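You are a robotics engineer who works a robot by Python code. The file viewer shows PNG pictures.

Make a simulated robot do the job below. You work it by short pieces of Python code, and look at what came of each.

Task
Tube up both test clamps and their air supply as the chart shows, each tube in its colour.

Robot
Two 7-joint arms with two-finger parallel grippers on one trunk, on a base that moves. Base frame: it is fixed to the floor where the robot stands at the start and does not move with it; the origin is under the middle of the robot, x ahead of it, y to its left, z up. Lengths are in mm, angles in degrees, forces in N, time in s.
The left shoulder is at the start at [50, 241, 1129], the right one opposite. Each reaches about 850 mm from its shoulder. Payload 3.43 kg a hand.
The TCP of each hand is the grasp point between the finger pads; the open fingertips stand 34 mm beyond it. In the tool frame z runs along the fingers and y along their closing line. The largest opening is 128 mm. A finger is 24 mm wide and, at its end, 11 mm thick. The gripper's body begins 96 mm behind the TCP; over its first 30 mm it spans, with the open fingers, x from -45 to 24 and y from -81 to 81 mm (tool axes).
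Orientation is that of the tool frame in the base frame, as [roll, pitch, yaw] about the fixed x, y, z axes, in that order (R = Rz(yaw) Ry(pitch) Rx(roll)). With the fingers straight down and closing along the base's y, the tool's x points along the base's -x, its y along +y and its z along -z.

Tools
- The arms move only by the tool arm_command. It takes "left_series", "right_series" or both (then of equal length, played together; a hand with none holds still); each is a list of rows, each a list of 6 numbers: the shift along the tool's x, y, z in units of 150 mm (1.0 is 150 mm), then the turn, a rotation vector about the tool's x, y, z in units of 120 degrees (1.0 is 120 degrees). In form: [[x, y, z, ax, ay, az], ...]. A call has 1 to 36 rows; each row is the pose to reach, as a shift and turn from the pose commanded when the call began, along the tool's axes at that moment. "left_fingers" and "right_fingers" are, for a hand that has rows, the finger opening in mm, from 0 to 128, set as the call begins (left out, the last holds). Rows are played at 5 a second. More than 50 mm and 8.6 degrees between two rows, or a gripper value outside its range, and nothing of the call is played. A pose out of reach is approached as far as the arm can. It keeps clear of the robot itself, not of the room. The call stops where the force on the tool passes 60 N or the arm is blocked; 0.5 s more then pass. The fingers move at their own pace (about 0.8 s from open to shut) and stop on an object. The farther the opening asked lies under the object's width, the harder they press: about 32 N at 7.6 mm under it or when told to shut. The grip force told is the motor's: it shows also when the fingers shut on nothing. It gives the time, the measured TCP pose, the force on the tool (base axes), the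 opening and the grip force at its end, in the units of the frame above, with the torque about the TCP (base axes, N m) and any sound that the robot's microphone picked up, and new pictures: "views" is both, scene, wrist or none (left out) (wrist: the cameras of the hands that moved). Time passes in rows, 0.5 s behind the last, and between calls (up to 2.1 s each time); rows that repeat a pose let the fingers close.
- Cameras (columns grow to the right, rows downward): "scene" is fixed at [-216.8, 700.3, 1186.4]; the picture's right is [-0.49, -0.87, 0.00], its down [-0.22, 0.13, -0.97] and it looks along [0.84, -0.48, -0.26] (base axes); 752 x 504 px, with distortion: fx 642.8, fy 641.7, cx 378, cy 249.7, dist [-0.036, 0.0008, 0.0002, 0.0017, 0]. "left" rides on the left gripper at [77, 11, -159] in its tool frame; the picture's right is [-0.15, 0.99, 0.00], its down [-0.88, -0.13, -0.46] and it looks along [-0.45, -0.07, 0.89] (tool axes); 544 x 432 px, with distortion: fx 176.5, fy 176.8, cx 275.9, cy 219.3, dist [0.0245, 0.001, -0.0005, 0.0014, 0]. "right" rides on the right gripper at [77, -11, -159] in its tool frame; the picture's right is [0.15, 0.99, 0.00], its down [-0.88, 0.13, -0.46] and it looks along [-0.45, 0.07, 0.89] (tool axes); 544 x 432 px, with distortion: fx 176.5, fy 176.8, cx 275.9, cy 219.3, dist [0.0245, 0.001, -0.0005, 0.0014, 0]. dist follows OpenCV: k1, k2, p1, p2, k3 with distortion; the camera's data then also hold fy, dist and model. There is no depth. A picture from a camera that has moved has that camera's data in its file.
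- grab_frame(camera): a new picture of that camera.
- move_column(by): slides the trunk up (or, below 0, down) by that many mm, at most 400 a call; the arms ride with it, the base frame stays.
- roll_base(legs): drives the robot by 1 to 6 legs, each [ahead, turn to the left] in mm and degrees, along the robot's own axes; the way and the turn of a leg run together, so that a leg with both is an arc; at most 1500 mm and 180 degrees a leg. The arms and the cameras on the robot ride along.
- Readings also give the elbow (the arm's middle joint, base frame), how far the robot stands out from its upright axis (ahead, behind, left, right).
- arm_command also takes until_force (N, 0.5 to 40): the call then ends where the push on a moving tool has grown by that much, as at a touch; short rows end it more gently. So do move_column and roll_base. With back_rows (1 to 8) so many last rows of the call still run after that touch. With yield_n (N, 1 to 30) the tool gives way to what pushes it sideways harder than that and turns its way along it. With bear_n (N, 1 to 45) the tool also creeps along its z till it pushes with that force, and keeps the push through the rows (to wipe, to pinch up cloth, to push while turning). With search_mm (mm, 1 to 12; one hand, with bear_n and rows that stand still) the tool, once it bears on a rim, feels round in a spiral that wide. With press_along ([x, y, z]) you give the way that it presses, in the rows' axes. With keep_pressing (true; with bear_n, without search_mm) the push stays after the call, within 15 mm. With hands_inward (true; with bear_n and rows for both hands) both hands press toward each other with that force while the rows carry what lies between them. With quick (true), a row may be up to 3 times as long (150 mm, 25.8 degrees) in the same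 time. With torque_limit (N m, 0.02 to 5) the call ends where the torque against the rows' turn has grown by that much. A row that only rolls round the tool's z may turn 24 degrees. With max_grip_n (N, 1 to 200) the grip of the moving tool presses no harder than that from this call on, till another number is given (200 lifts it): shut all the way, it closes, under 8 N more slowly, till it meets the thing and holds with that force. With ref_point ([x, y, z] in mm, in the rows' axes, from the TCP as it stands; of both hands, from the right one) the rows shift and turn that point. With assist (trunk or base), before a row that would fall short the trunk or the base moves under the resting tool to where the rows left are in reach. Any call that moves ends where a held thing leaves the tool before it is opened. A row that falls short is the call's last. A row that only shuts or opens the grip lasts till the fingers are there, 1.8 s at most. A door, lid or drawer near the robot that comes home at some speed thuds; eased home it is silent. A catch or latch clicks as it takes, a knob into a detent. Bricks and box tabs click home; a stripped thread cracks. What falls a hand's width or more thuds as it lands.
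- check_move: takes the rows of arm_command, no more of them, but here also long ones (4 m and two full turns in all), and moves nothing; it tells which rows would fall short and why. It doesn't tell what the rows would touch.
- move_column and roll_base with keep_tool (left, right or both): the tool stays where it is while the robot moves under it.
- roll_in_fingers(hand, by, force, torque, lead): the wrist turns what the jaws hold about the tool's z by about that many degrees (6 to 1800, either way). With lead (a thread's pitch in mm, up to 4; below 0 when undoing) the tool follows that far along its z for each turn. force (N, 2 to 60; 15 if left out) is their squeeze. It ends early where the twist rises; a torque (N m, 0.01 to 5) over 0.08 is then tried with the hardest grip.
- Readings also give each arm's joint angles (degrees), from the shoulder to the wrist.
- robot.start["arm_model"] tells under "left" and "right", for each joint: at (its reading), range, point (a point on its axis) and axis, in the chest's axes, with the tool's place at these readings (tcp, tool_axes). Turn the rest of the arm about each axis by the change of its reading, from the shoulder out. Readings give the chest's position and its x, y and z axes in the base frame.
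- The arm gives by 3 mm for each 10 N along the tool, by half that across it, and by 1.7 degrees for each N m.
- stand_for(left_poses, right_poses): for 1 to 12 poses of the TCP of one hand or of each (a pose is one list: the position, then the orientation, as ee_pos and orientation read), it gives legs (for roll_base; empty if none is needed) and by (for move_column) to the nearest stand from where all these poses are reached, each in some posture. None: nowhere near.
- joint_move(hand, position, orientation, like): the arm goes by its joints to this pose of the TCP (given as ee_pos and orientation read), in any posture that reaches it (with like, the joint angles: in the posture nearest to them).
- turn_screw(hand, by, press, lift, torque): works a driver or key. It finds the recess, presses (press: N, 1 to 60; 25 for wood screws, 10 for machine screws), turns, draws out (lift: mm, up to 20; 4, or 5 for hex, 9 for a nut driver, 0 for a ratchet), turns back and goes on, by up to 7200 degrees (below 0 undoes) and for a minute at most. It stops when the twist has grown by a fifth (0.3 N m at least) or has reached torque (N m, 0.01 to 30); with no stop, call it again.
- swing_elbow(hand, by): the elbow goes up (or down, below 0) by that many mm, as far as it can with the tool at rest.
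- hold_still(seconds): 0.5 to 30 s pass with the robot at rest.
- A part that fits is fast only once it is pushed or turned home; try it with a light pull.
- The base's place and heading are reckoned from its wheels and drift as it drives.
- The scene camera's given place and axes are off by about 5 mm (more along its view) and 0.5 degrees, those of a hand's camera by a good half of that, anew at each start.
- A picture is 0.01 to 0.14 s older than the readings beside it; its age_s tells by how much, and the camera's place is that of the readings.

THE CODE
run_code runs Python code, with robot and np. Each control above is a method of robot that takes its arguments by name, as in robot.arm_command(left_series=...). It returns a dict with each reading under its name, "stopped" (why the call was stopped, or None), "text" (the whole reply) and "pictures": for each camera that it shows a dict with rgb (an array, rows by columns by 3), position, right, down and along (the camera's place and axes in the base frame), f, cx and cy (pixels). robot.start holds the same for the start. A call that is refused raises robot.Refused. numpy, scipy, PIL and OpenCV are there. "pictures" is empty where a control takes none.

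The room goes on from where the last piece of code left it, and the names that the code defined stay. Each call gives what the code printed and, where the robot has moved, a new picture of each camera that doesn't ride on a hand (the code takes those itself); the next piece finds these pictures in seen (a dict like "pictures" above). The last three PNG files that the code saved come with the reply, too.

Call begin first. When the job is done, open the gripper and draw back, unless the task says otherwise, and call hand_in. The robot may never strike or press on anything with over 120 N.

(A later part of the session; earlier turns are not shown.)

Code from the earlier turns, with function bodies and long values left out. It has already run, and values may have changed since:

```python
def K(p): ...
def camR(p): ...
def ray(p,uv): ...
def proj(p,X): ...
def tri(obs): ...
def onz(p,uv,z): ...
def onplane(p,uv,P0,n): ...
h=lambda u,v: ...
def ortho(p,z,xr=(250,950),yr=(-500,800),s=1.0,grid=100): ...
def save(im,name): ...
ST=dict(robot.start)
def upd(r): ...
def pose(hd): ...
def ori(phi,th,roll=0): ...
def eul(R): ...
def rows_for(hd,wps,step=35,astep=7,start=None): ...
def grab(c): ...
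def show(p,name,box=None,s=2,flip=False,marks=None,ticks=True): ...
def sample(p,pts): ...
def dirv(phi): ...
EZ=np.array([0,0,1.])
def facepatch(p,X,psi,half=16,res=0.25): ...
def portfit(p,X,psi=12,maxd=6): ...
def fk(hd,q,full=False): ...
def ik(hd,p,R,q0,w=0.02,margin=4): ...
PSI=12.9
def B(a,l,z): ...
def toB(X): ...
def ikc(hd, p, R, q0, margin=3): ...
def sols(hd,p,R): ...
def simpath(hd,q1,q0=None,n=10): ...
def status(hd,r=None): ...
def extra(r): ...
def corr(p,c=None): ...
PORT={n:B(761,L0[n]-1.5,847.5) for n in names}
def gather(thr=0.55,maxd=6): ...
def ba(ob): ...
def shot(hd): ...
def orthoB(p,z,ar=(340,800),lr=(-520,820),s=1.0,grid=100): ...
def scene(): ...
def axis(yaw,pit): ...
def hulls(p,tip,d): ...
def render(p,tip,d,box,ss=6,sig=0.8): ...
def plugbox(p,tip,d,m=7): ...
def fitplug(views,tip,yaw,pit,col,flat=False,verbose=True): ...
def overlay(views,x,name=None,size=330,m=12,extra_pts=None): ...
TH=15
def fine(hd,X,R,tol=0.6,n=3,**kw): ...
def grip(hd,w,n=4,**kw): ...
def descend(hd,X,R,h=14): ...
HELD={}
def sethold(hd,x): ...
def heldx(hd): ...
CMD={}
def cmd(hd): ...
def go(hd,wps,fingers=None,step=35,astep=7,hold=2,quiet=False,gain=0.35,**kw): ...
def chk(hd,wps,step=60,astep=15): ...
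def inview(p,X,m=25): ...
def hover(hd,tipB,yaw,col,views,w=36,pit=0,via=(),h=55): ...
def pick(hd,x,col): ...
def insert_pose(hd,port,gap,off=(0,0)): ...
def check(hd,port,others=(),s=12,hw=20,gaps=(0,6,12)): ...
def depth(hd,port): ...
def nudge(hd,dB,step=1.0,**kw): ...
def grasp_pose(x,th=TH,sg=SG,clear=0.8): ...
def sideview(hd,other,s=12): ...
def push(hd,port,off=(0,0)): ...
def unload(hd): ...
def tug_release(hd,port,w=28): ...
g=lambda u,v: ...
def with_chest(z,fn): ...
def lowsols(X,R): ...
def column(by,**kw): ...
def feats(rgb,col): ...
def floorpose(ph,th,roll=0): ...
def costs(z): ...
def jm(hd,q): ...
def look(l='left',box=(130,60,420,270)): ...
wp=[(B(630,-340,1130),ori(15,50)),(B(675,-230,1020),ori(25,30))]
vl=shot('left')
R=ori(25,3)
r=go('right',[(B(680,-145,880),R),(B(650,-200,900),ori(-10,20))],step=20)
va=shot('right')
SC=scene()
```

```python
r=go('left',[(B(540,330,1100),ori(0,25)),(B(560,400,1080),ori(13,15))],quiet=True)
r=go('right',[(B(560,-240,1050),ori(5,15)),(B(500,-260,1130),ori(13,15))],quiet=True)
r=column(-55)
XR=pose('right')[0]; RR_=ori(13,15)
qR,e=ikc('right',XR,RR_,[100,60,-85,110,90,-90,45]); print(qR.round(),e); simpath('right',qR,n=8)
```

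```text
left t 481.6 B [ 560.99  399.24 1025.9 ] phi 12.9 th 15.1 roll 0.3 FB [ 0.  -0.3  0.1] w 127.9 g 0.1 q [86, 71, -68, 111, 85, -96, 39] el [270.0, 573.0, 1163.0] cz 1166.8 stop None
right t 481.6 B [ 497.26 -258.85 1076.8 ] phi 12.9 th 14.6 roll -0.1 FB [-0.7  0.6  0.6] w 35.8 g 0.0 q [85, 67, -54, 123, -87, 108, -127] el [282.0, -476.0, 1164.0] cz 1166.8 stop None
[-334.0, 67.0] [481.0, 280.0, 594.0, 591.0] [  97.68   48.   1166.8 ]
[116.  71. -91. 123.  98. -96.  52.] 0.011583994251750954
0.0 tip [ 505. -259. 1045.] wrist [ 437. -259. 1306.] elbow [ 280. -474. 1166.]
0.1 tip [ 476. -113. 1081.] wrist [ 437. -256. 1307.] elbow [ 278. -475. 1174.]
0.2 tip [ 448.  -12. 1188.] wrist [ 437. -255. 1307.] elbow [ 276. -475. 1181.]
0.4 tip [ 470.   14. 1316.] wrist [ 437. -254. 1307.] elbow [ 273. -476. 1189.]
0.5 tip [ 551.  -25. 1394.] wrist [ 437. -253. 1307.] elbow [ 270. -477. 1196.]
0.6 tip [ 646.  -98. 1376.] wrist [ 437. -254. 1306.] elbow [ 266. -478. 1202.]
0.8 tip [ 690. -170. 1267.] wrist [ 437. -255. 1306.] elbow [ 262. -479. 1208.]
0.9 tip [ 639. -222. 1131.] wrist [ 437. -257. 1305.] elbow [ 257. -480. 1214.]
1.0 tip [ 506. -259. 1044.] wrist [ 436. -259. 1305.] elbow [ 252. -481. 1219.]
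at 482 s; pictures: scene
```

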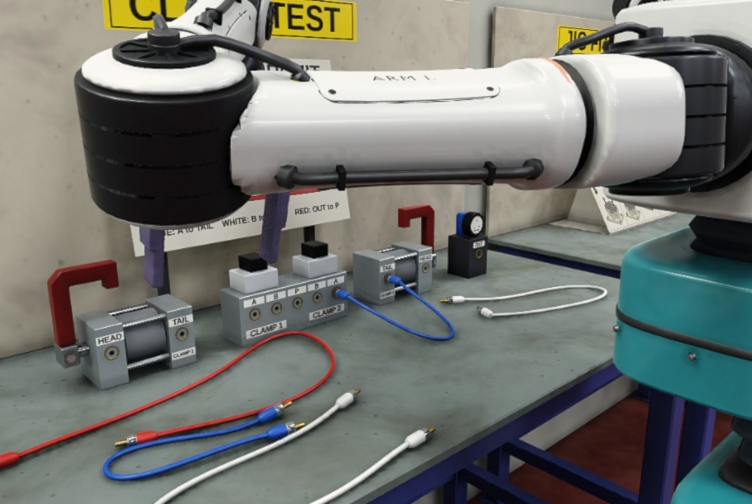

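```python
print('dev',jm('right',qR))
r=go('right',[(B(640,-170,920),ori(13,20))],fingers=100)
va=shot('right')
for n in ('H2','OUT','B2','P'):
    if inview(va,PORT[n]): uv,sc,Y=portfit(va,PORT[n],PSI,6); print(n,toB(Y-PORT[n]),round(sc,2))
```

```text
right t 487.6 B [ 497.01 -258.59 1077.  ] phi 12.7 th 14.9 roll 0.1 FB [-0.4 -0.4  0.3] w 35.8 g 0.0 q [113, 71, -87, 122, 98, -98, 52] el [254.0, -477.0, 1210.0] cz 1162.2 stop None
dev 3.945803020510567
right t 489.7 B [ 639.91 -167.69  919.8 ] phi 13.0 th 20.1 roll -0.3 FB [0.4 0.1 0.2] w 99.6 g 0.2 q [92, 46, -96, 102, 72, -74, 59] el [378.0, -405.0, 1168.0] cz 1168.0 stop None
H2 [-0.   -0.75  1.25] 0.79
OUT [0. 6. 0.] -0.0
B2 [ 0.   -1.25  1.25] 0.58
P [ 0.  -1.5  1. ] 0.68
at 490 s; pictures: scene
```

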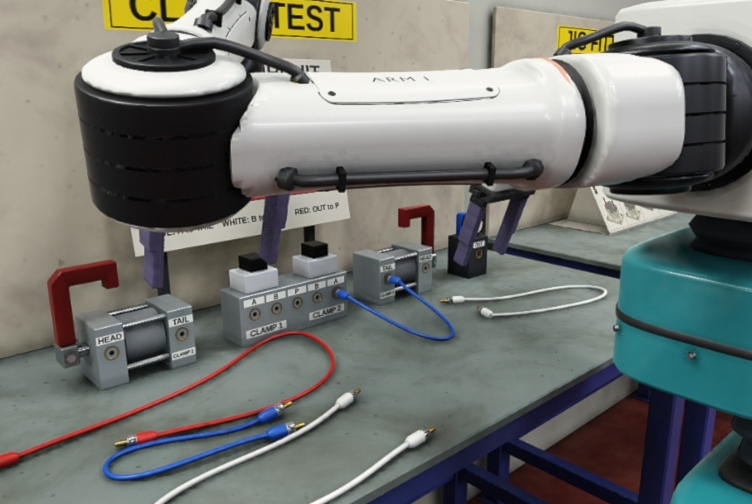

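```python
SC=scene()
x=hover('right',(693,-111,807),71,'white',[va,SC],w=36)
```

```text
white tipB [ 693.47 -112.63  807.11] yaw 72.6 pitch -3.1 z of body 808.8
right t 492.0 B [ 674.4  -143.89  890.  ] phi 72.9 th 11.9 roll -0.2 FB [ 0.1 -0.4 -0.9] w 36.0 g 0.1 q [86, 36, -92, 76, 92, -73, -21] el [410.0, -360.0, 1148.0] cz 1170.5 stop None
white tipB [ 692.72 -112.64  807.26] yaw 72.3 pitch -4.0 z of body 809.4
at 492 s; pictures: scene, a.png
```

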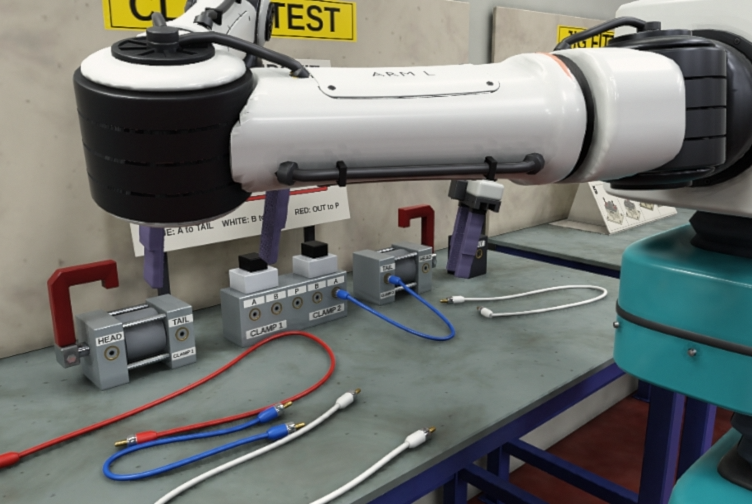

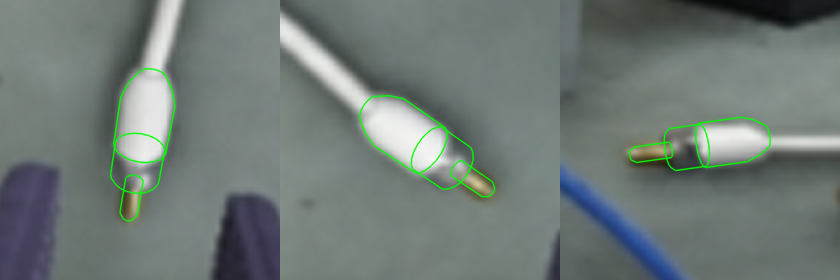

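```python
def pick(hd,x,col,th=TH):
    X,R=grasp_pose(x,th=th)
    go(hd,[(X+14*EZ,R)],step=20,quiet=True)
    for i in range(2):
        r=go(hd,[(X,R)],step=3,until_force=5)
        if pose(hd)[0][2]-X[2]<2.5: break
    else: raise RuntimeError('did not get down')
    v0=shot(hd); grip(hd,0,max_grip_n=200)
    assert 11<ST[hd+'_gripper_width']<16
    p,R=cmd(hd); t=R.T@(x[:3]-p); d=R.T@axis(x[3],x[4]); print('in hand: tip',t,'d',d)
    t[1]=0; d[1]=0; d/=np.linalg.norm(d); HELD[hd]=(t,d)
    return v0
x=fitplug([shot('right'),va,SC],x[:3],x[3],0,'white',flat=True)
v0=pick('right',x,'white')
p,R=cmd('right'); X,R2=insert_pose('right','H2',30)
r=go('right',[(p+B(-10,0,45),R),(X,R2)],step=12,astep=4)
r=go('left',[(B(600,200,980),ori(-30,30)),(B(630,30,930),ori(-55,50))],fingers=100)
v,vo=sideview('right','left')
```

```text
white tipB [ 692.78 -112.6   807.38] yaw 72.9 pitch -0.1 z of body 807.4
right t 494.9 B [ 673.88 -144.8   837.4 ] phi 73.0 th 14.7 roll -0.1 FB [-0.1  0.1 -0.7] w 36.0 g 0.1 q [80, 37, -92, 75, 90, -66, -23] el [401.0, -367.0, 1122.0] cz 1170.5 stop None
right t 496.5 B [ 673.88 -144.8   837.4 ] phi 73.0 th 14.7 roll -0.1 FB [ 0.  -0.8 -0.1] w 12.9 g 32.5 q [80, 37, -92, 75, 90, -66, -23] el [401.0, -367.0, 1122.0] cz 1170.5 stop None
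in hand: tip [-28.81  -0.09  37.98] d [-0.97 -0.    0.26]
right t 501.0 B [ 692.09 -144.15  879.4 ] phi 13.1 th 14.8 roll 0.3 FB [-0.2  0.2 -0.6] w 12.9 g 32.3 q [86, 34, -95, 81, 76, -72, 49] el [414.0, -349.0, 1148.0] cz 1169.5 stop None
left t 504.5 B [630.41  28.68 931.1 ] phi -54.8 th 50.3 roll -0.2 FB [-0.   0.3 -0.5] w 100.0 g 0.0 q [64, 34, -71, 98, 78, -46, -12] el [392.0, 448.0, 1059.0] cz 1170.8 stop None
right pred tip, back [270.35 222.07 275.23 192.34]
left pred tip, back [294.18 198.31 274.6  198.44]
at 505 s; pictures: scene, a.png
```

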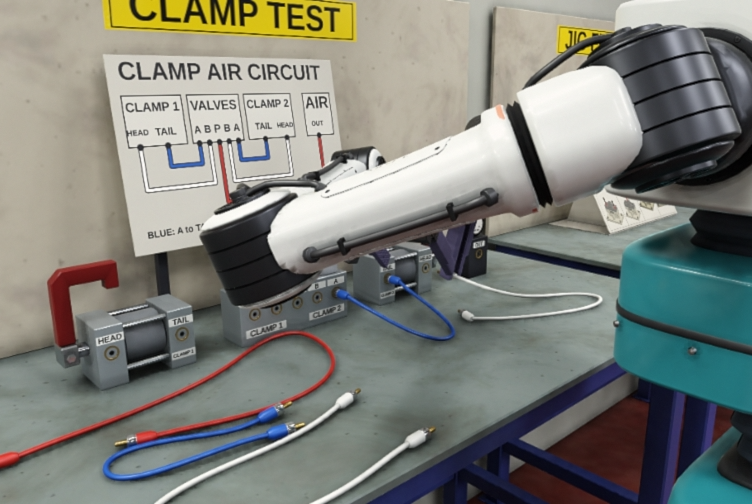

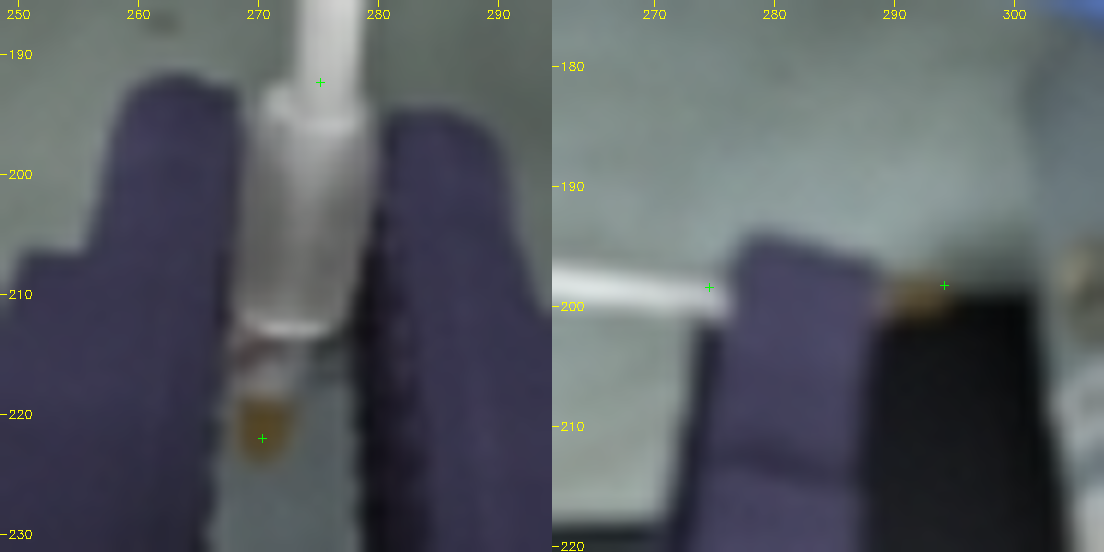

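```python
X,R2=insert_pose('right','H2',7,(-0.5,-0.5)); r=go('right',[(X,R2)],step=8,until_force=5)
vs=check('right','H2',['left'],s=14)
```

```text
right t 506.0 B [ 717.17 -144.35  878.8 ] phi 13.1 th 14.8 roll 0.4 FB [0.7 0.  0.5] w 12.9 g 32.0 q [85, 30, -94, 73, 78, -72, 45] el [422.0, -333.0, 1148.0] cz 1170.8 stop None
right port seen-pred [-0.    1.25 -0.75] 0.39 pred tip px [269.58 223.46]
left port seen-pred [-0.   -2.75  0.75] 0.27 pred tip px [304.33 198.27]
at 506 s; pictures: scene, a.png
```

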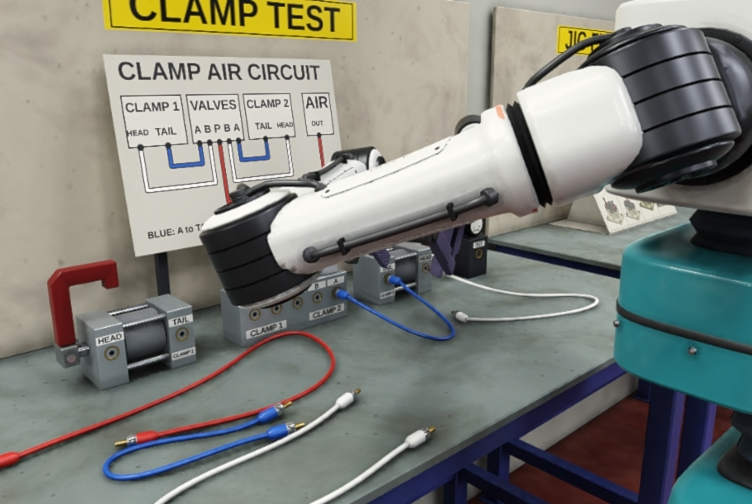

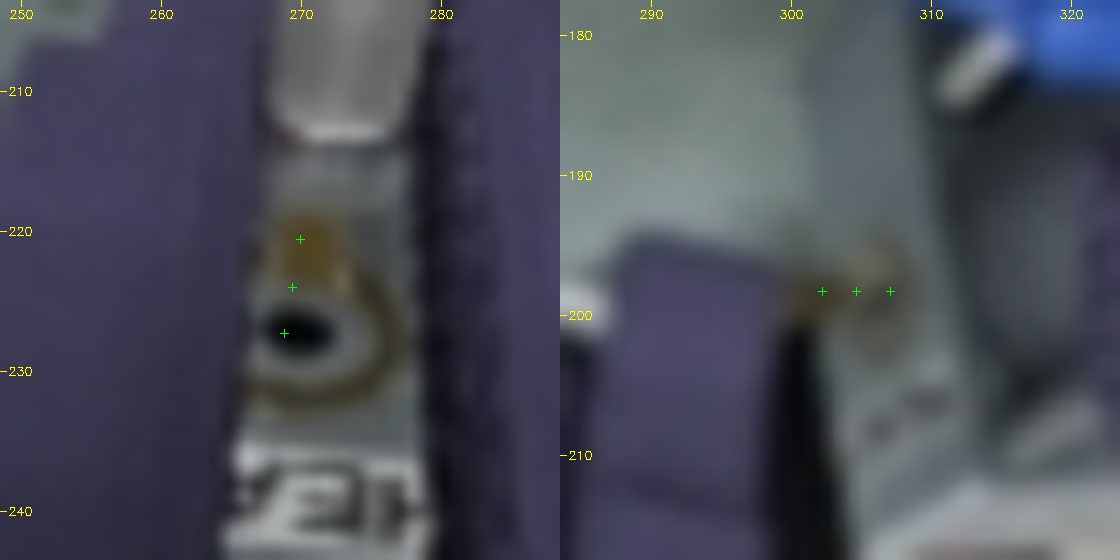

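```python
ok=push('right','H2',(0.3,0)); print(ok)
if ok: ok=tug_release('right','H2')
```

```text
right t 508.2 B [ 724.77 -144.76  877.6 ] phi 13.2 th 14.9 roll 0.4 FB [-0.8 -0.1  1.9] w 12.9 g 31.9 q [85, 29, -94, 70, 78, -71, 44] el [428.0, -327.0, 1145.0] cz 1170.8 stop stopped in row 8 (right hand): the force on the tool changed by as much as was asked; the commanded pose now lies on the row's line, as far along as the tool got
   >> stopped in row 8 (right hand): the force on the tool changed by as much as was asked; the commanded pose now lies on the row's line, as far along as the tool got
  tip vs port (depth, left, up) [ 0.76 -0.19 -1.26]
NOT ENTERED
False
at 508 s; pictures: scene
```

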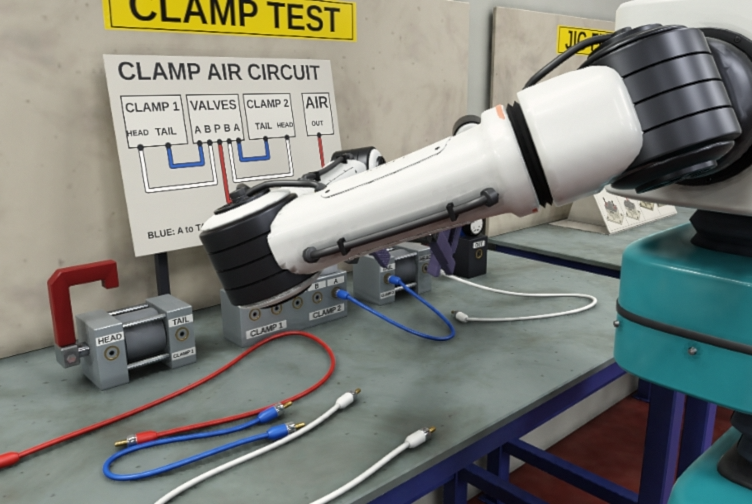

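```python
vs=check('right','H2',['left'],s=14)
r=nudge('right',(0,0,1.0))
r=nudge('right',(6,0,0),until_force=9); depth('right','H2')
```

```text
right port seen-pred [ 0.    1.   -0.25] 0.22 pred tip px [269.62 223.43]
left port seen-pred [-0. -3.  0.] 0.21 pred tip px [307.28 197.8 ]
right t 509.2 B [ 724.86 -145.29  877.8 ] phi 13.2 th 14.7 roll 0.4 FB [-1.5  1.   1.2] w 12.9 g 32.3 q [85, 29, -94, 70, 78, -72, 43] el [428.0, -327.0, 1145.0] cz 1170.8 stop None
right t 511.2 B [ 728.35 -143.94  879.9 ] phi 13.2 th 14.7 roll 0.3 FB [-5.2  0.2  1.9] w 12.9 g 32.1 q [85, 28, -93, 68, 78, -72, 42] el [429.0, -323.0, 1146.0] cz 1171.0 stop None
  tip vs port (depth, left, up) [4.23 0.57 0.9 ]
at 511 s; pictures: scene, a.png
```

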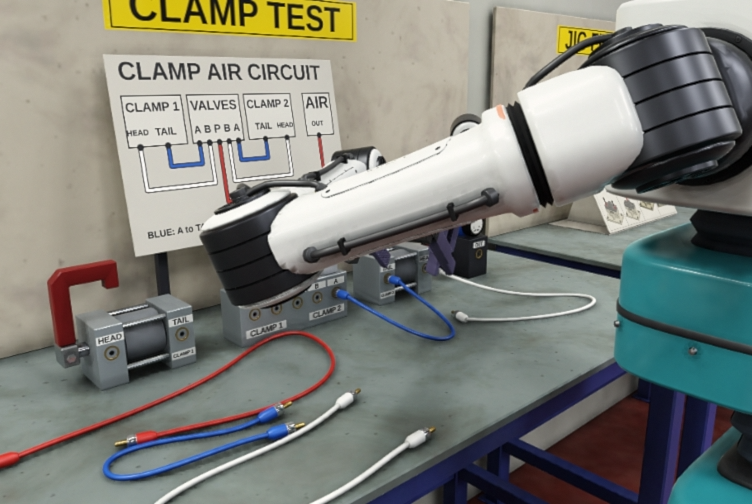

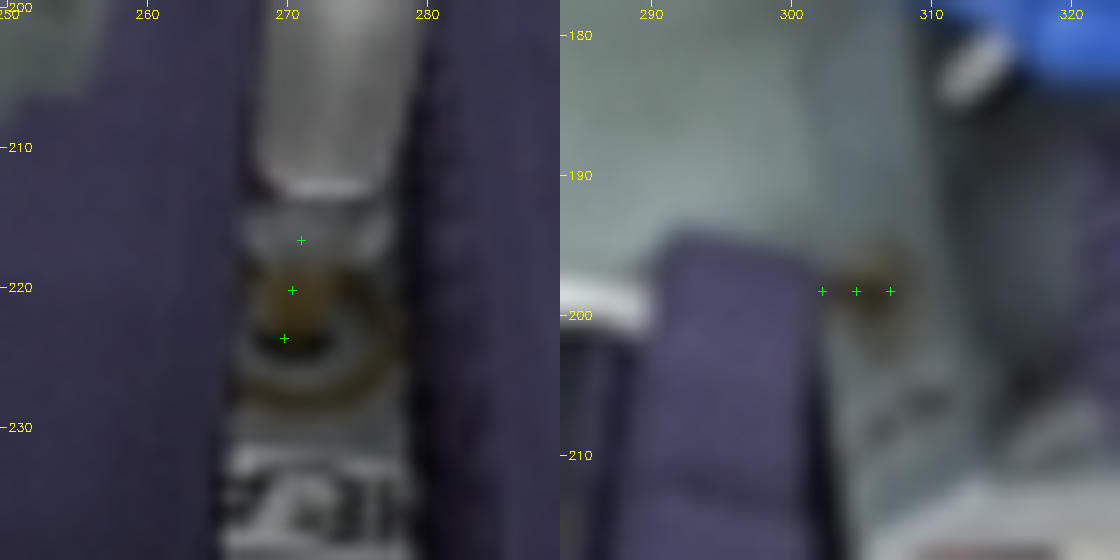

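```python
r=nudge('right',(14,0,0.5),step=1.2,until_force=22); depth('right','H2')
if 'snap' in r['text']: ok=tug_release('right','H2')
```

```text
right t 514.4 B [ 736.47 -143.85  881.4 ] phi 13.1 th 13.7 roll 0.2 FB [-18.6   1.1   5. ] w 12.9 g 32.1 q [85, 26, -92, 63, 79, -73, 39] el [433.0, -308.0, 1147.0] cz 1170.8 stop None
   >> heard: snap
  tip vs port (depth, left, up) [11.84  0.59  1.75]
right t 516.3 B [ 736.02 -144.05  880.6 ] phi 13.2 th 14.8 roll 0.2 FB [-2.3  1.2  1.6] w 12.9 g 31.9 q [84, 27, -93, 66, 78, -72, 41] el [430.0, -318.0, 1141.0] cz 1171.6 stop None
right t 517.2 B [ 735.99 -144.15  880.5 ] phi 13.3 th 14.9 roll 0.4 FB [-0.7  2.4 -0.7] w 12.9 g 32.0 q [84, 27, -92, 66, 78, -72, 40] el [430.0, -318.0, 1141.0] cz 1171.6 stop None
  tip vs port (depth, left, up) [11.98  0.49  1.64]
right t 518.8 B [ 735.68 -144.18  880.2 ] phi 13.3 th 15.4 roll 0.4 FB [ 6.8  2.8 -0.8] w 12.9 g 32.6 q [84, 28, -93, 67, 78, -71, 41] el [429.0, -321.0, 1142.0] cz 1171.7 stop None
  tip vs port (depth, left, up) [11.92  0.46  1.66]
pull force 6.786217652393327 moved -0.06053247966662667
right t 519.9 B [ 735.9  -144.13  880.5 ] phi 13.3 th 15.1 roll 0.5 FB [ 1.6  2.9 -0.1] w 12.9 g 32.1 q [84, 27, -92, 66, 78, -72, 41] el [429.0, -318.0, 1144.0] cz 1171.2 stop None
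right t 521.5 B [ 735.85 -145.24  878.9 ] phi 13.1 th 15.0 roll 0.3 FB [-0.8 -0.1  0.6] w 28.0 g 0.1 q [84, 27, -92, 66, 78, -72, 41] el [429.0, -318.0, 1144.0] cz 1171.2 stop None
right t 523.4 B [ 695.21 -145.27  943.4 ] phi 13.1 th 15.0 roll 0.3 FB [-0.2 -0.2  0.1] w 28.0 g 0.0 q [91, 34, -92, 81, 80, -79, 48] el [416.0, -350.0, 1174.0] cz 1170.8 stop None
at 523 s; pictures: scene
```

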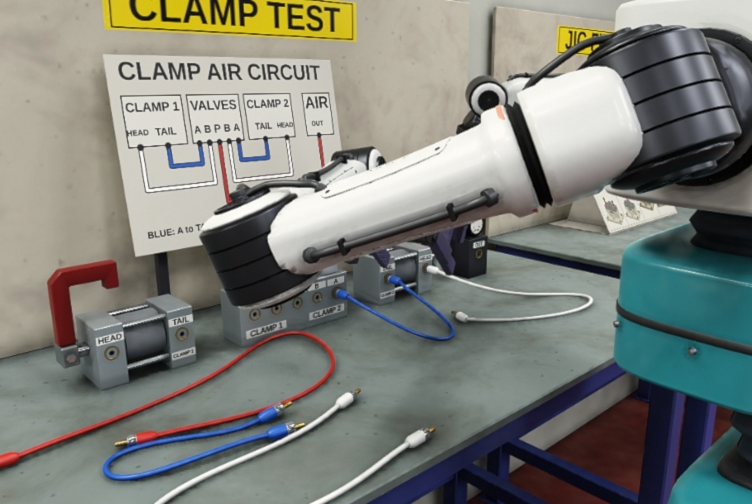

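```python
vl=shot('left')
r=go('left',[(B(590,200,990),ori(-30,30)),(B(570,400,1020),ori(13,15))],quiet=True)
r=go('right',[(B(620,-150,930),ori(40,15))],fingers=100)
va=shot('right'); SC=scene(); save(np.hstack([orthoB(va,807,(500,760),(-200,60),2.5,20),orthoB(SC,803,(340,800),(-520,200),650/460,100)[:650]]),'b.png')
```

```text
right t 527.9 B [ 618.94 -150.89  929.3 ] phi 39.9 th 15.0 roll -0.1 FB [ 0.3 -0.1  0.5] w 99.7 g 0.1 q [89, 47, -92, 102, 82, -75, 28] el [370.0, -409.0, 1168.0] cz 1169.6 stop None
at 528 s; pictures: scene, b.png
```

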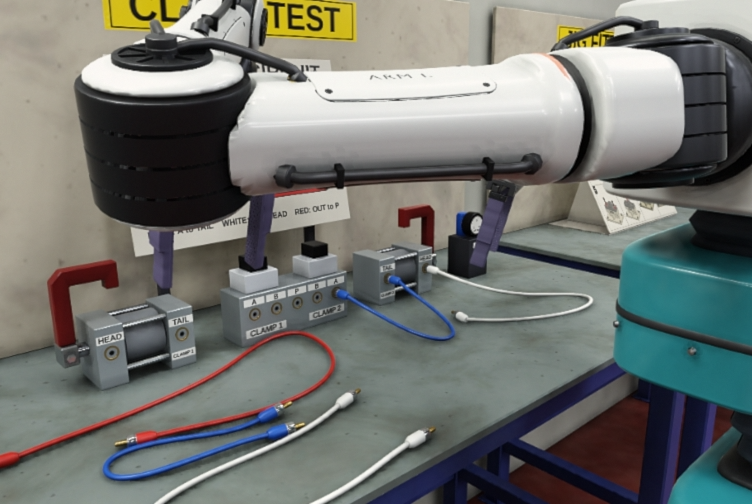

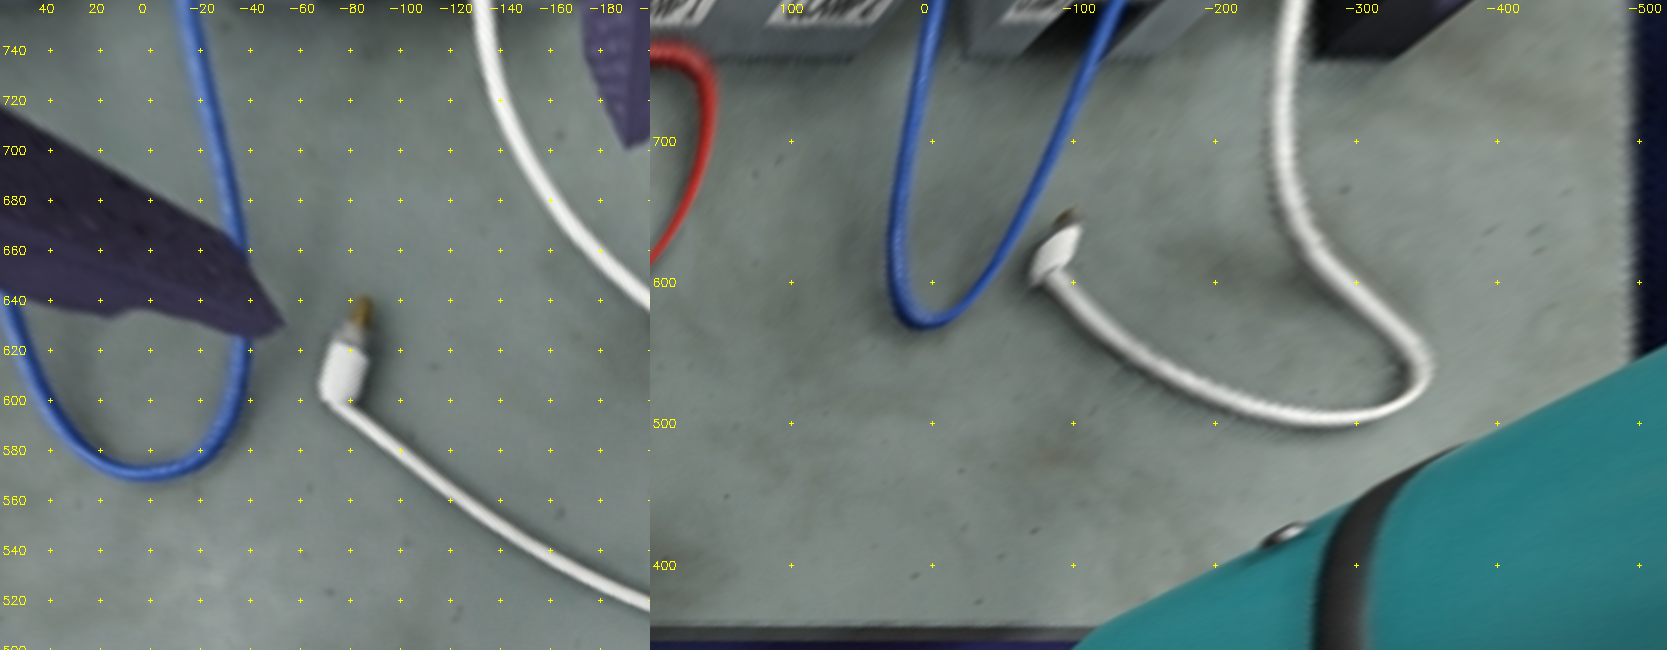

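```python
r=go('right',[(B(560,-340,1020),ori(13,15))],quiet=True)
r=go('left',[(B(580,100,980),ori(0,15))],quiet=True,fingers=30)
x=hover('left',(642,-86,807),-4,'white',[va,SC],w=30)
```

```text
white tipB [641.46 -85.77 805.48] yaw -2.1 pitch -5.2 z of body 808.3
left t 534.1 B [608.05 -79.25 890.6 ] phi -2.2 th 9.6 roll -0.3 FB [ 0.2 -0.   0.6] w 30.2 g 0.0 q [78, -12, -82, 58, 67, -87, 54] el [442.0, 205.0, 1116.0] cz 1172.9 stop None
white tipB [641.17 -85.48 804.69] yaw -2.3 pitch -6.4 z of body 808.1
at 534 s; pictures: scene, a.png
```

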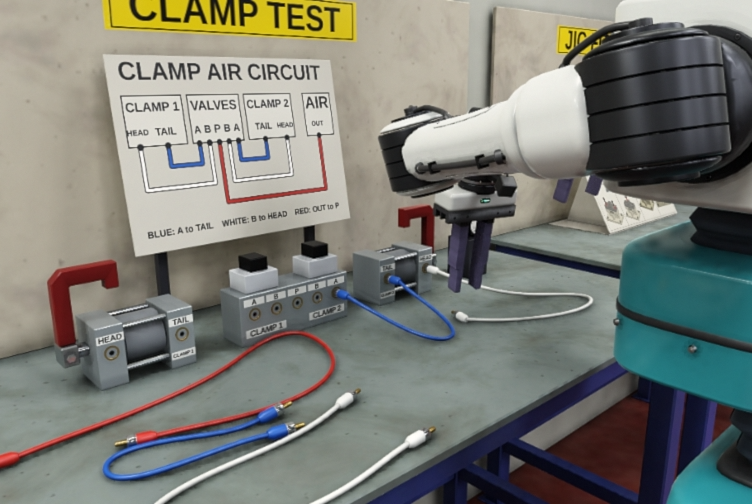

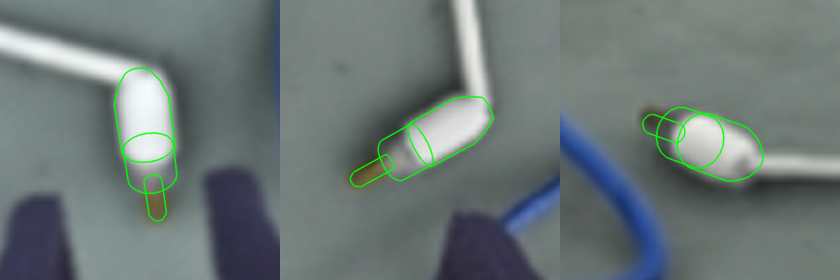

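```python
x=fitplug([shot('left'),va,SC],x[:3],x[3],0,'white',flat=True)
v0=pick('left',x,'white')
p,R=cmd('left')
r=go('left',[(p+B(0,0,25),R),(B(530,-50,870),ori(30,15)),(B(490,60,870),ori(65,15)),(B(500,170,880),ori(75,15))],step=14,astep=4)
a=orthoB(scene(),803); r=go('left',[(B(520,270,895),ori(75,15))],step=14,until_force=6)
save(np.vstack([a,orthoB(scene(),803)]),'a.png')
```

```text
white tipB [640.94 -85.63 806.88] yaw -2.4 pitch -0.2 z of body 807.0
left t 536.7 B [605.25 -74.91 835.9 ] phi -2.1 th 14.9 roll -0.0 FB [-0.5  0.1  0.4] w 30.2 g 0.1 q [74, -9, -88, 64, 61, -79, 60] el [443.0, 220.0, 1085.0] cz 1170.4 stop None
left t 538.1 B [605.25 -74.91 835.9 ] phi -2.5 th 14.9 roll -0.0 FB [ 0.3 -0.5  0.6] w 13.0 g 31.8 q [74, -9, -88, 64, 61, -79, 59] el [440.0, 223.0, 1086.0] cz 1170.4 stop None
in hand: tip [-28.82  -0.39  37.94] d [-0.97 -0.    0.26]
left t 544.2 B [499.81 170.21 879.3 ] phi 74.8 th 14.9 roll 0.1 FB [-0.  -0.2  0.3] w 13.0 g 31.6 q [77, 28, -88, 113, 69, -103, 146] el [423.0, 415.0, 1107.0] cz 1172.8 stop None
left t 548.9 B [521.5  270.71 895.8 ] phi 74.8 th 14.9 roll 0.1 FB [ 1.2 -0.2  0. ] w 13.0 g 32.9 q [79, 45, -86, 117, 70, -100, 132] el [378.0, 493.0, 1128.0] cz 1171.7 stop None
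at 549 s; pictures: scene, a.png
```

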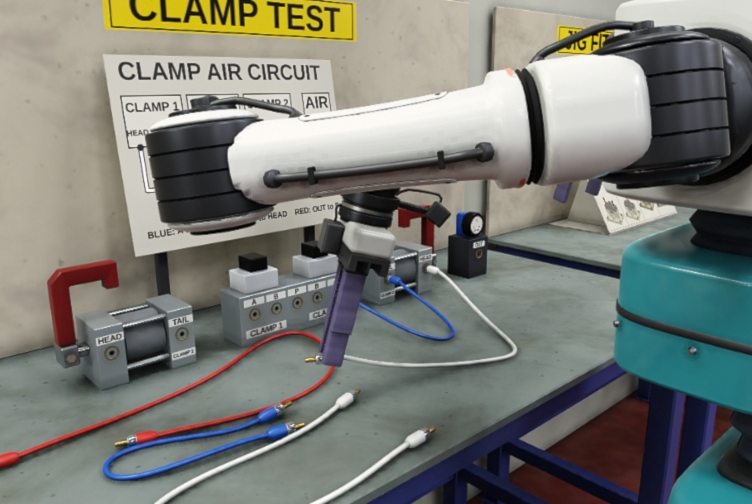

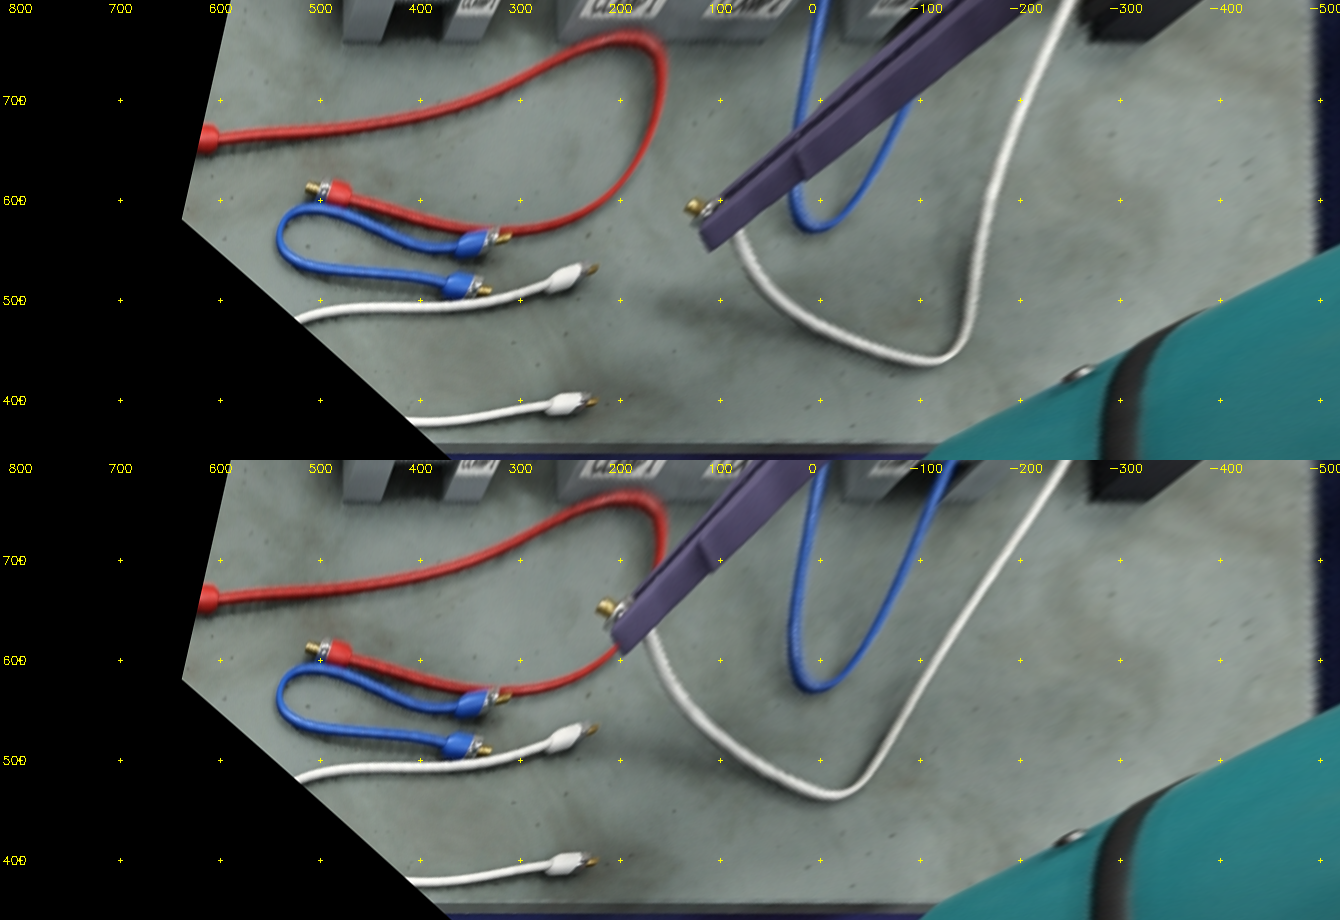

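```python
X,R2=insert_pose('left','B2',25)
r=go('left',[(B(610,210,890),ori(45,15)),(X,R2)],step=14,astep=4)
r=go('right',[(B(600,-180,980),ori(40,30)),(B(660,-20,930),ori(68,45))],fingers=100)
v,vo=sideview('left','right'); import shutil; shutil.copy('a.png','b.png')
X,R2=insert_pose('left','B2',8,(0,0.5)); r=go('left',[(X,R2)],step=8,until_force=5)
vs=check('left','B2',['right'],s=14)
```

```text
left t 553.3 B [699.74 117.24 878.2 ] phi 12.8 th 15.1 roll -0.3 FB [-0.5 -0.4  0. ] w 13.0 g 31.8 q [81, 16, -88, 70, 70, -78, 57] el [453.0, 349.0, 1128.0] cz 1174.7 stop None
right t 556.0 B [659.85 -19.3  928.8 ] phi 68.0 th 44.7 roll 0.3 FB [0.4 0.  0. ] w 99.7 g 0.2 q [79, 43, -89, 99, 80, -40, 2] el [383.0, -389.0, 1122.0] cz 1170.4 stop None
left pred tip, back [282.25 222.14 277.49 192.82]
right pred tip, back [276.78 204.45 297.94 201.69]
left t 557.2 B [716.03 115.36 879.2 ] phi 12.8 th 15.1 roll -0.3 FB [-0.2 -0.8  0. ] w 13.0 g 32.5 q [82, 13, -89, 64, 72, -77, 53] el [456.0, 339.0, 1129.0] cz 1170.4 stop None
left port seen-pred [ 0.   -0.25  0.  ] 0.34 pred tip px [280.95 222.83]
right port seen-pred [-0.    0.5   0.75] 0.27 pred tip px [269.18 205.41]
at 557 s; pictures: scene, b.png, a.png
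```

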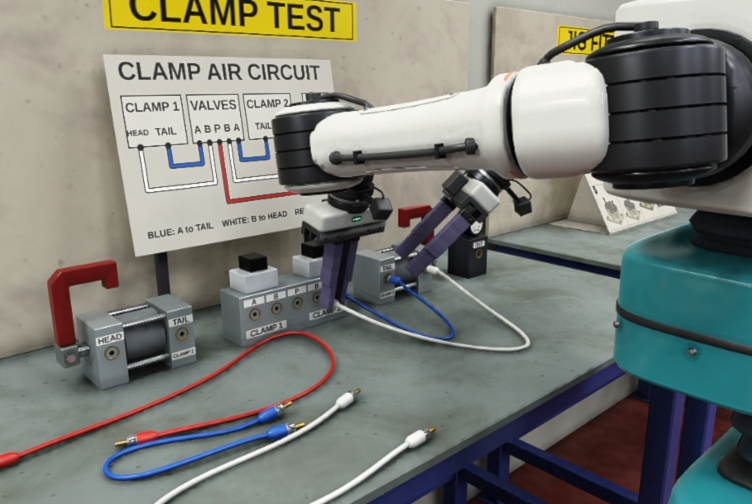

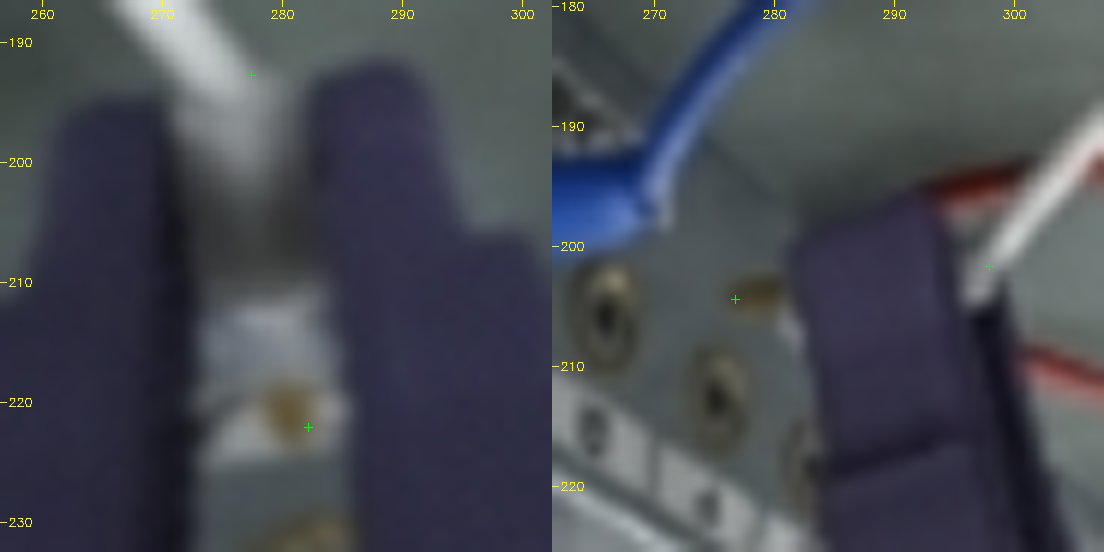

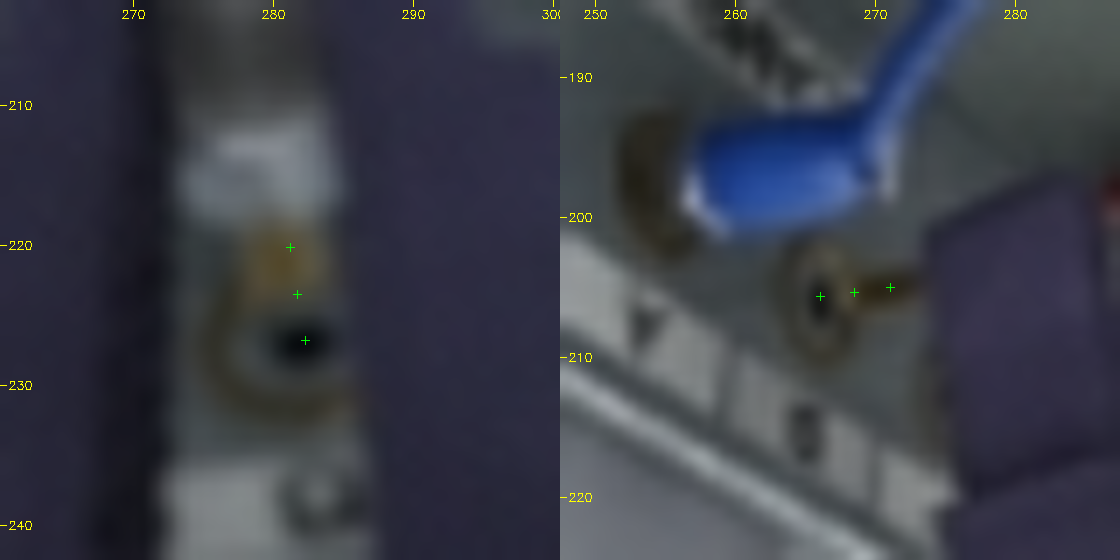

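```python
def push(hd,port,off=(0,0)):
    p,R=cmd(hd); a=dirv(PSI); p=p+off[0]*dirv(PSI+90)+off[1]*EZ
    d0=toB(p+R@HELD[hd][0]-PORT[port])[0]
    r=go(hd,[(p+(-4-d0)*a,R),(p+(6-d0)*a,R)],step=1.5,until_force=9,gain=0); d=depth(hd,port)
    if d[0]<2.5: print('NOT ENTERED'); return False
    base=cmd(hd)[0]; d1=toB(base+cmd(hd)[1]@HELD[hd][0]-PORT[port])[0]
    r=nudge(hd,(20-d1,0,0),step=1.2,until_force=24); d=depth(hd,port)
    return 'snap' in r['text']
ok=push('left','B2',(0.6,0.3)); print(ok)
if ok: ok=tug_release('left','B2',w=26)
```

```text
left t 559.8 B [727.43 116.34 879.2 ] phi 12.7 th 14.8 roll -0.3 FB [-3.9 -0.9  0.2] w 13.0 g 31.9 q [82, 11, -88, 60, 72, -76, 50] el [456.0, 326.0, 1130.0] cz 1170.4 stop None
  tip vs port (depth, left, up) [3.19 0.05 0.46]
left t 563.0 B [737.52 116.49 879.9 ] phi 12.8 th 13.9 roll -0.0 FB [-14.5   1.3  -0.3] w 13.0 g 31.8 q [82, 9, -88, 53, 73, -77, 46] el [457.0, 313.0, 1129.0] cz 1170.7 stop None
   >> heard: snap
  tip vs port (depth, left, up) [12.81  0.4   0.57]
True
left t 564.7 B [737.09 116.38 879.4 ] phi 12.7 th 14.8 roll 0.2 FB [-2.9 -1.5 -0.6] w 13.0 g 31.7 q [82, 9, -88, 55, 72, -76, 48] el [457.0, 322.0, 1130.0] cz 1170.8 stop None
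left t 565.6 B [737.41 116.92 878.2 ] phi 12.8 th 15.0 roll 0.2 FB [-0.1 -0.3 -0.1] w 13.0 g 32.2 q [82, 10, -88, 56, 72, -76, 48] el [456.0, 322.0, 1127.0] cz 1170.8 stop None
  tip vs port (depth, left, up) [13.27  0.9  -0.41]
left t 567.5 B [737.22 116.97 878.  ] phi 12.9 th 15.4 roll 0.1 FB [ 1.9 -0.5 -1.2] w 13.0 g 31.8 q [82, 10, -88, 57, 72, -76, 49] el [454.0, 321.0, 1128.0] cz 1170.8 stop stopped in row 7 (left hand): the force on the tool changed by as much as was asked; the commanded pose now lies on the row's line, as far along as the tool got
   >> stopped in row 7 (left hand): the force on the tool changed by as much as was asked; the commanded pose now lies on the row's line, as far along as the tool got
  tip vs port (depth, left, up) [13.28  1.01 -0.35]
pull force 1.9271973767813484 moved 0.007691657378980921
left t 568.9 B [736.   116.12 880.5 ] phi 12.9 th 15.4 roll 0.1 FB [-0.3 -0.5 -0.1] w 25.8 g 0.0 q [82, 10, -88, 57, 72, -76, 49] el [455.0, 319.0, 1130.0] cz 1170.8 stop None
left t 570.9 B [695.77 116.51 944.7 ] phi 12.9 th 15.4 roll 0.1 FB [ 0.4 -1.1 -0.1] w 25.8 g 0.1 q [87, 17, -85, 74, 73, -85, 57] el [450.0, 357.0, 1156.0] cz 1170.8 stop None
at 571 s; pictures: scene
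```

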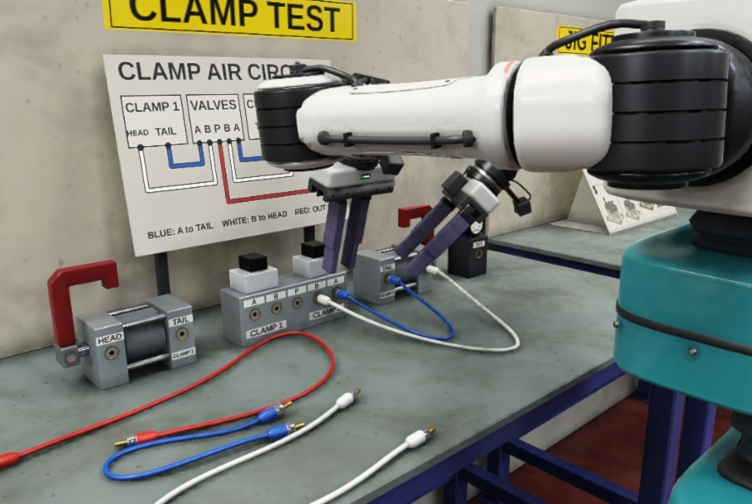

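```python
r=go('right',[(B(600,-180,990),ori(40,30)),(B(560,-400,1020),ori(13,15))],quiet=True)
r=go('left',[(B(600,330,980),ori(30,15)),(B(600,560,930),ori(55,15))],fingers=60)
va=shot('left'); SC=scene(); save(np.vstack([orthoB(SC,803),orthoB(va,807)]),'b.png')
x=hover('left',(660,651,807),100,'red',[va],w=36)
```

```text
left t 577.8 B [600.31 558.37 931.9 ] phi 54.6 th 15.1 roll -0.2 FB [-0.7  1.1 -0.9] w 59.8 g 0.0 q [83, 73, -84, 89, 75, -81, 58] el [260.0, 580.0, 1168.0] cz 1176.7 stop None
red tipB [655.61 647.6  806.83] yaw 101.9 pitch 0.0 z of body 806.8
left t 579.9 B [654.62 610.05 891.8 ] phi 102.1 th 15.1 roll 0.2 FB [-0.8 -0.6  0.1] w 36.2 g 0.0 q [80, 52, -83, 50, 70, -85, 88] el [356.0, 516.0, 1143.0] cz 1176.9 stop None
red tipB [655.28 647.39 807.94] yaw 102.5 pitch 1.6 z of body 807.1
at 580 s; pictures: scene, b.png, a.png
```

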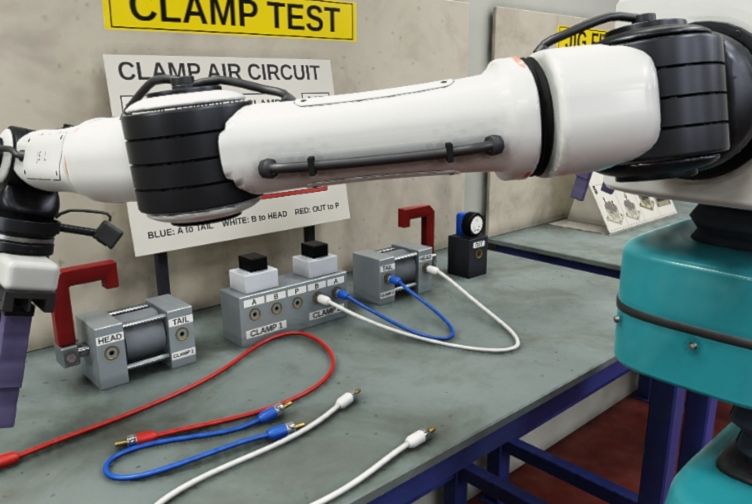

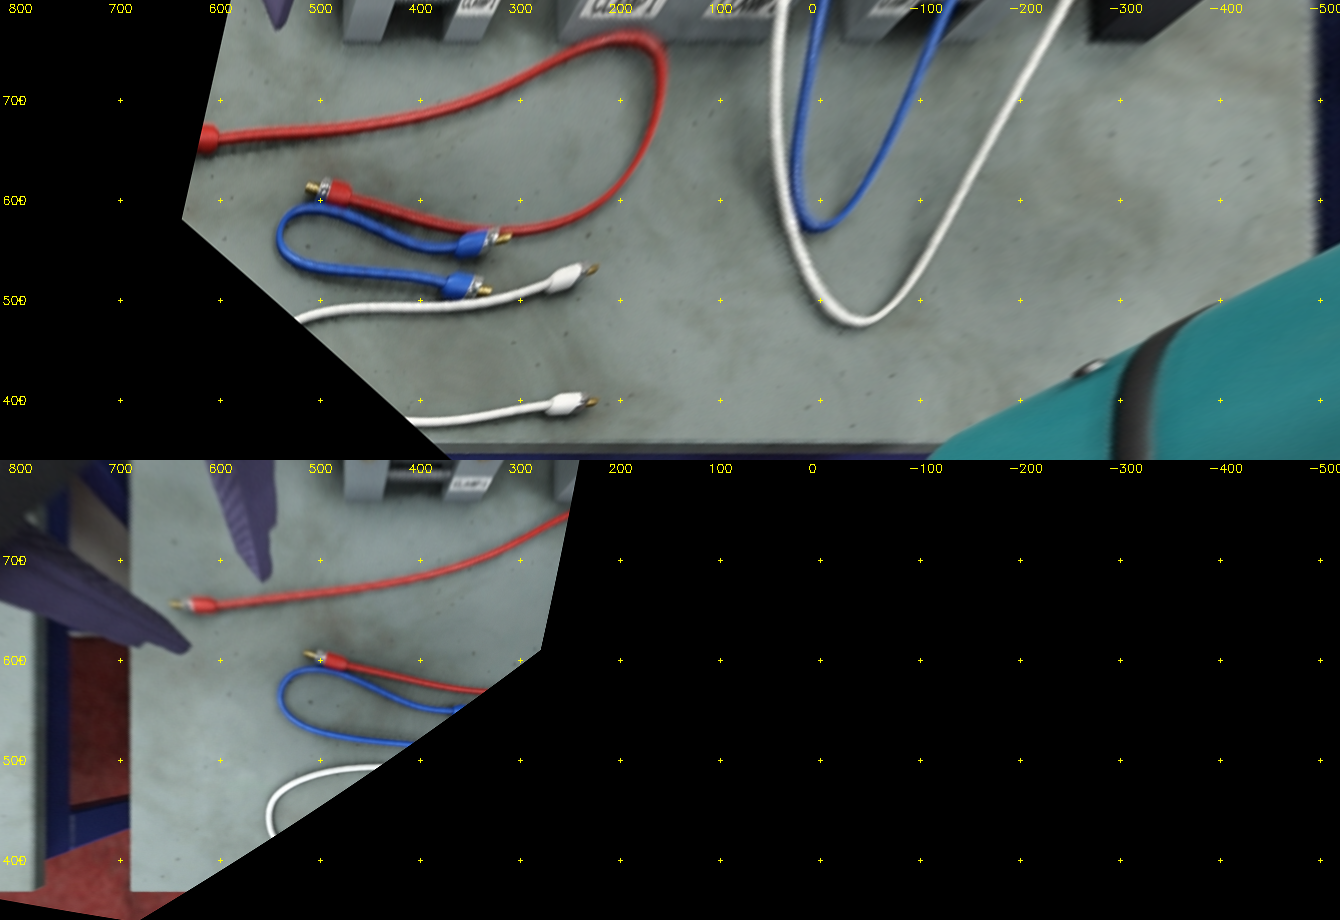

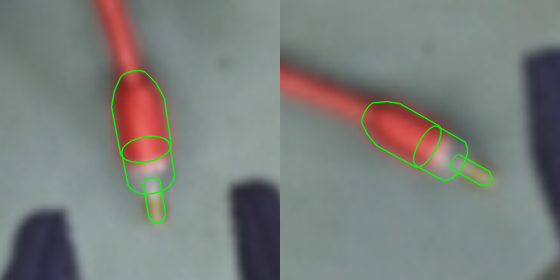

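```python
x[4]=0; x[2]=806.8
v0=pick('left',x,'red')
wp=[(B(650,605,880),ori(102,15)),(B(620,580,1000),ori(90,25)),(B(580,490,1150),ori(55,40)),(B(560,350,1270),ori(20,55))]
r=chk('left',wp+[(B(530,150,1300),ori(-20,60)),(B(500,-50,1200),ori(-50,55))])
r=go('left',wp,step=20,astep=5)
```

```text
left t 582.6 B [655.91 609.86 836.6 ] phi 102.6 th 15.1 roll 0.2 FB [ 0.4 -0.1  0.4] w 36.2 g 0.0 q [77, 49, -88, 45, 74, -78, 89] el [365.0, 508.0, 1126.0] cz 1176.5 stop None
left t 584.0 B [655.66 610.12 836.5 ] phi 102.4 th 14.9 roll -0.3 FB [-0.3  0.7  0.1] w 12.9 g 32.7 q [77, 49, -88, 45, 74, -77, 89] el [365.0, 507.0, 1127.0] cz 1176.5 stop None
in hand: tip [-28.8    0.26  38.42] d [-0.97 -0.    0.26]
every row is in reach
left t 590.4 B [ 558.23  351.34 1269.5 ] phi 20.0 th 55.2 roll -0.1 FB [ 0.7 -0.6 -0.4] w 12.9 g 31.8 q [116, 66, -66, 125, 76, -99, 60] el [277.0, 563.0, 1245.0] cz 1176.2 stop None
at 591 s; pictures: scene
```

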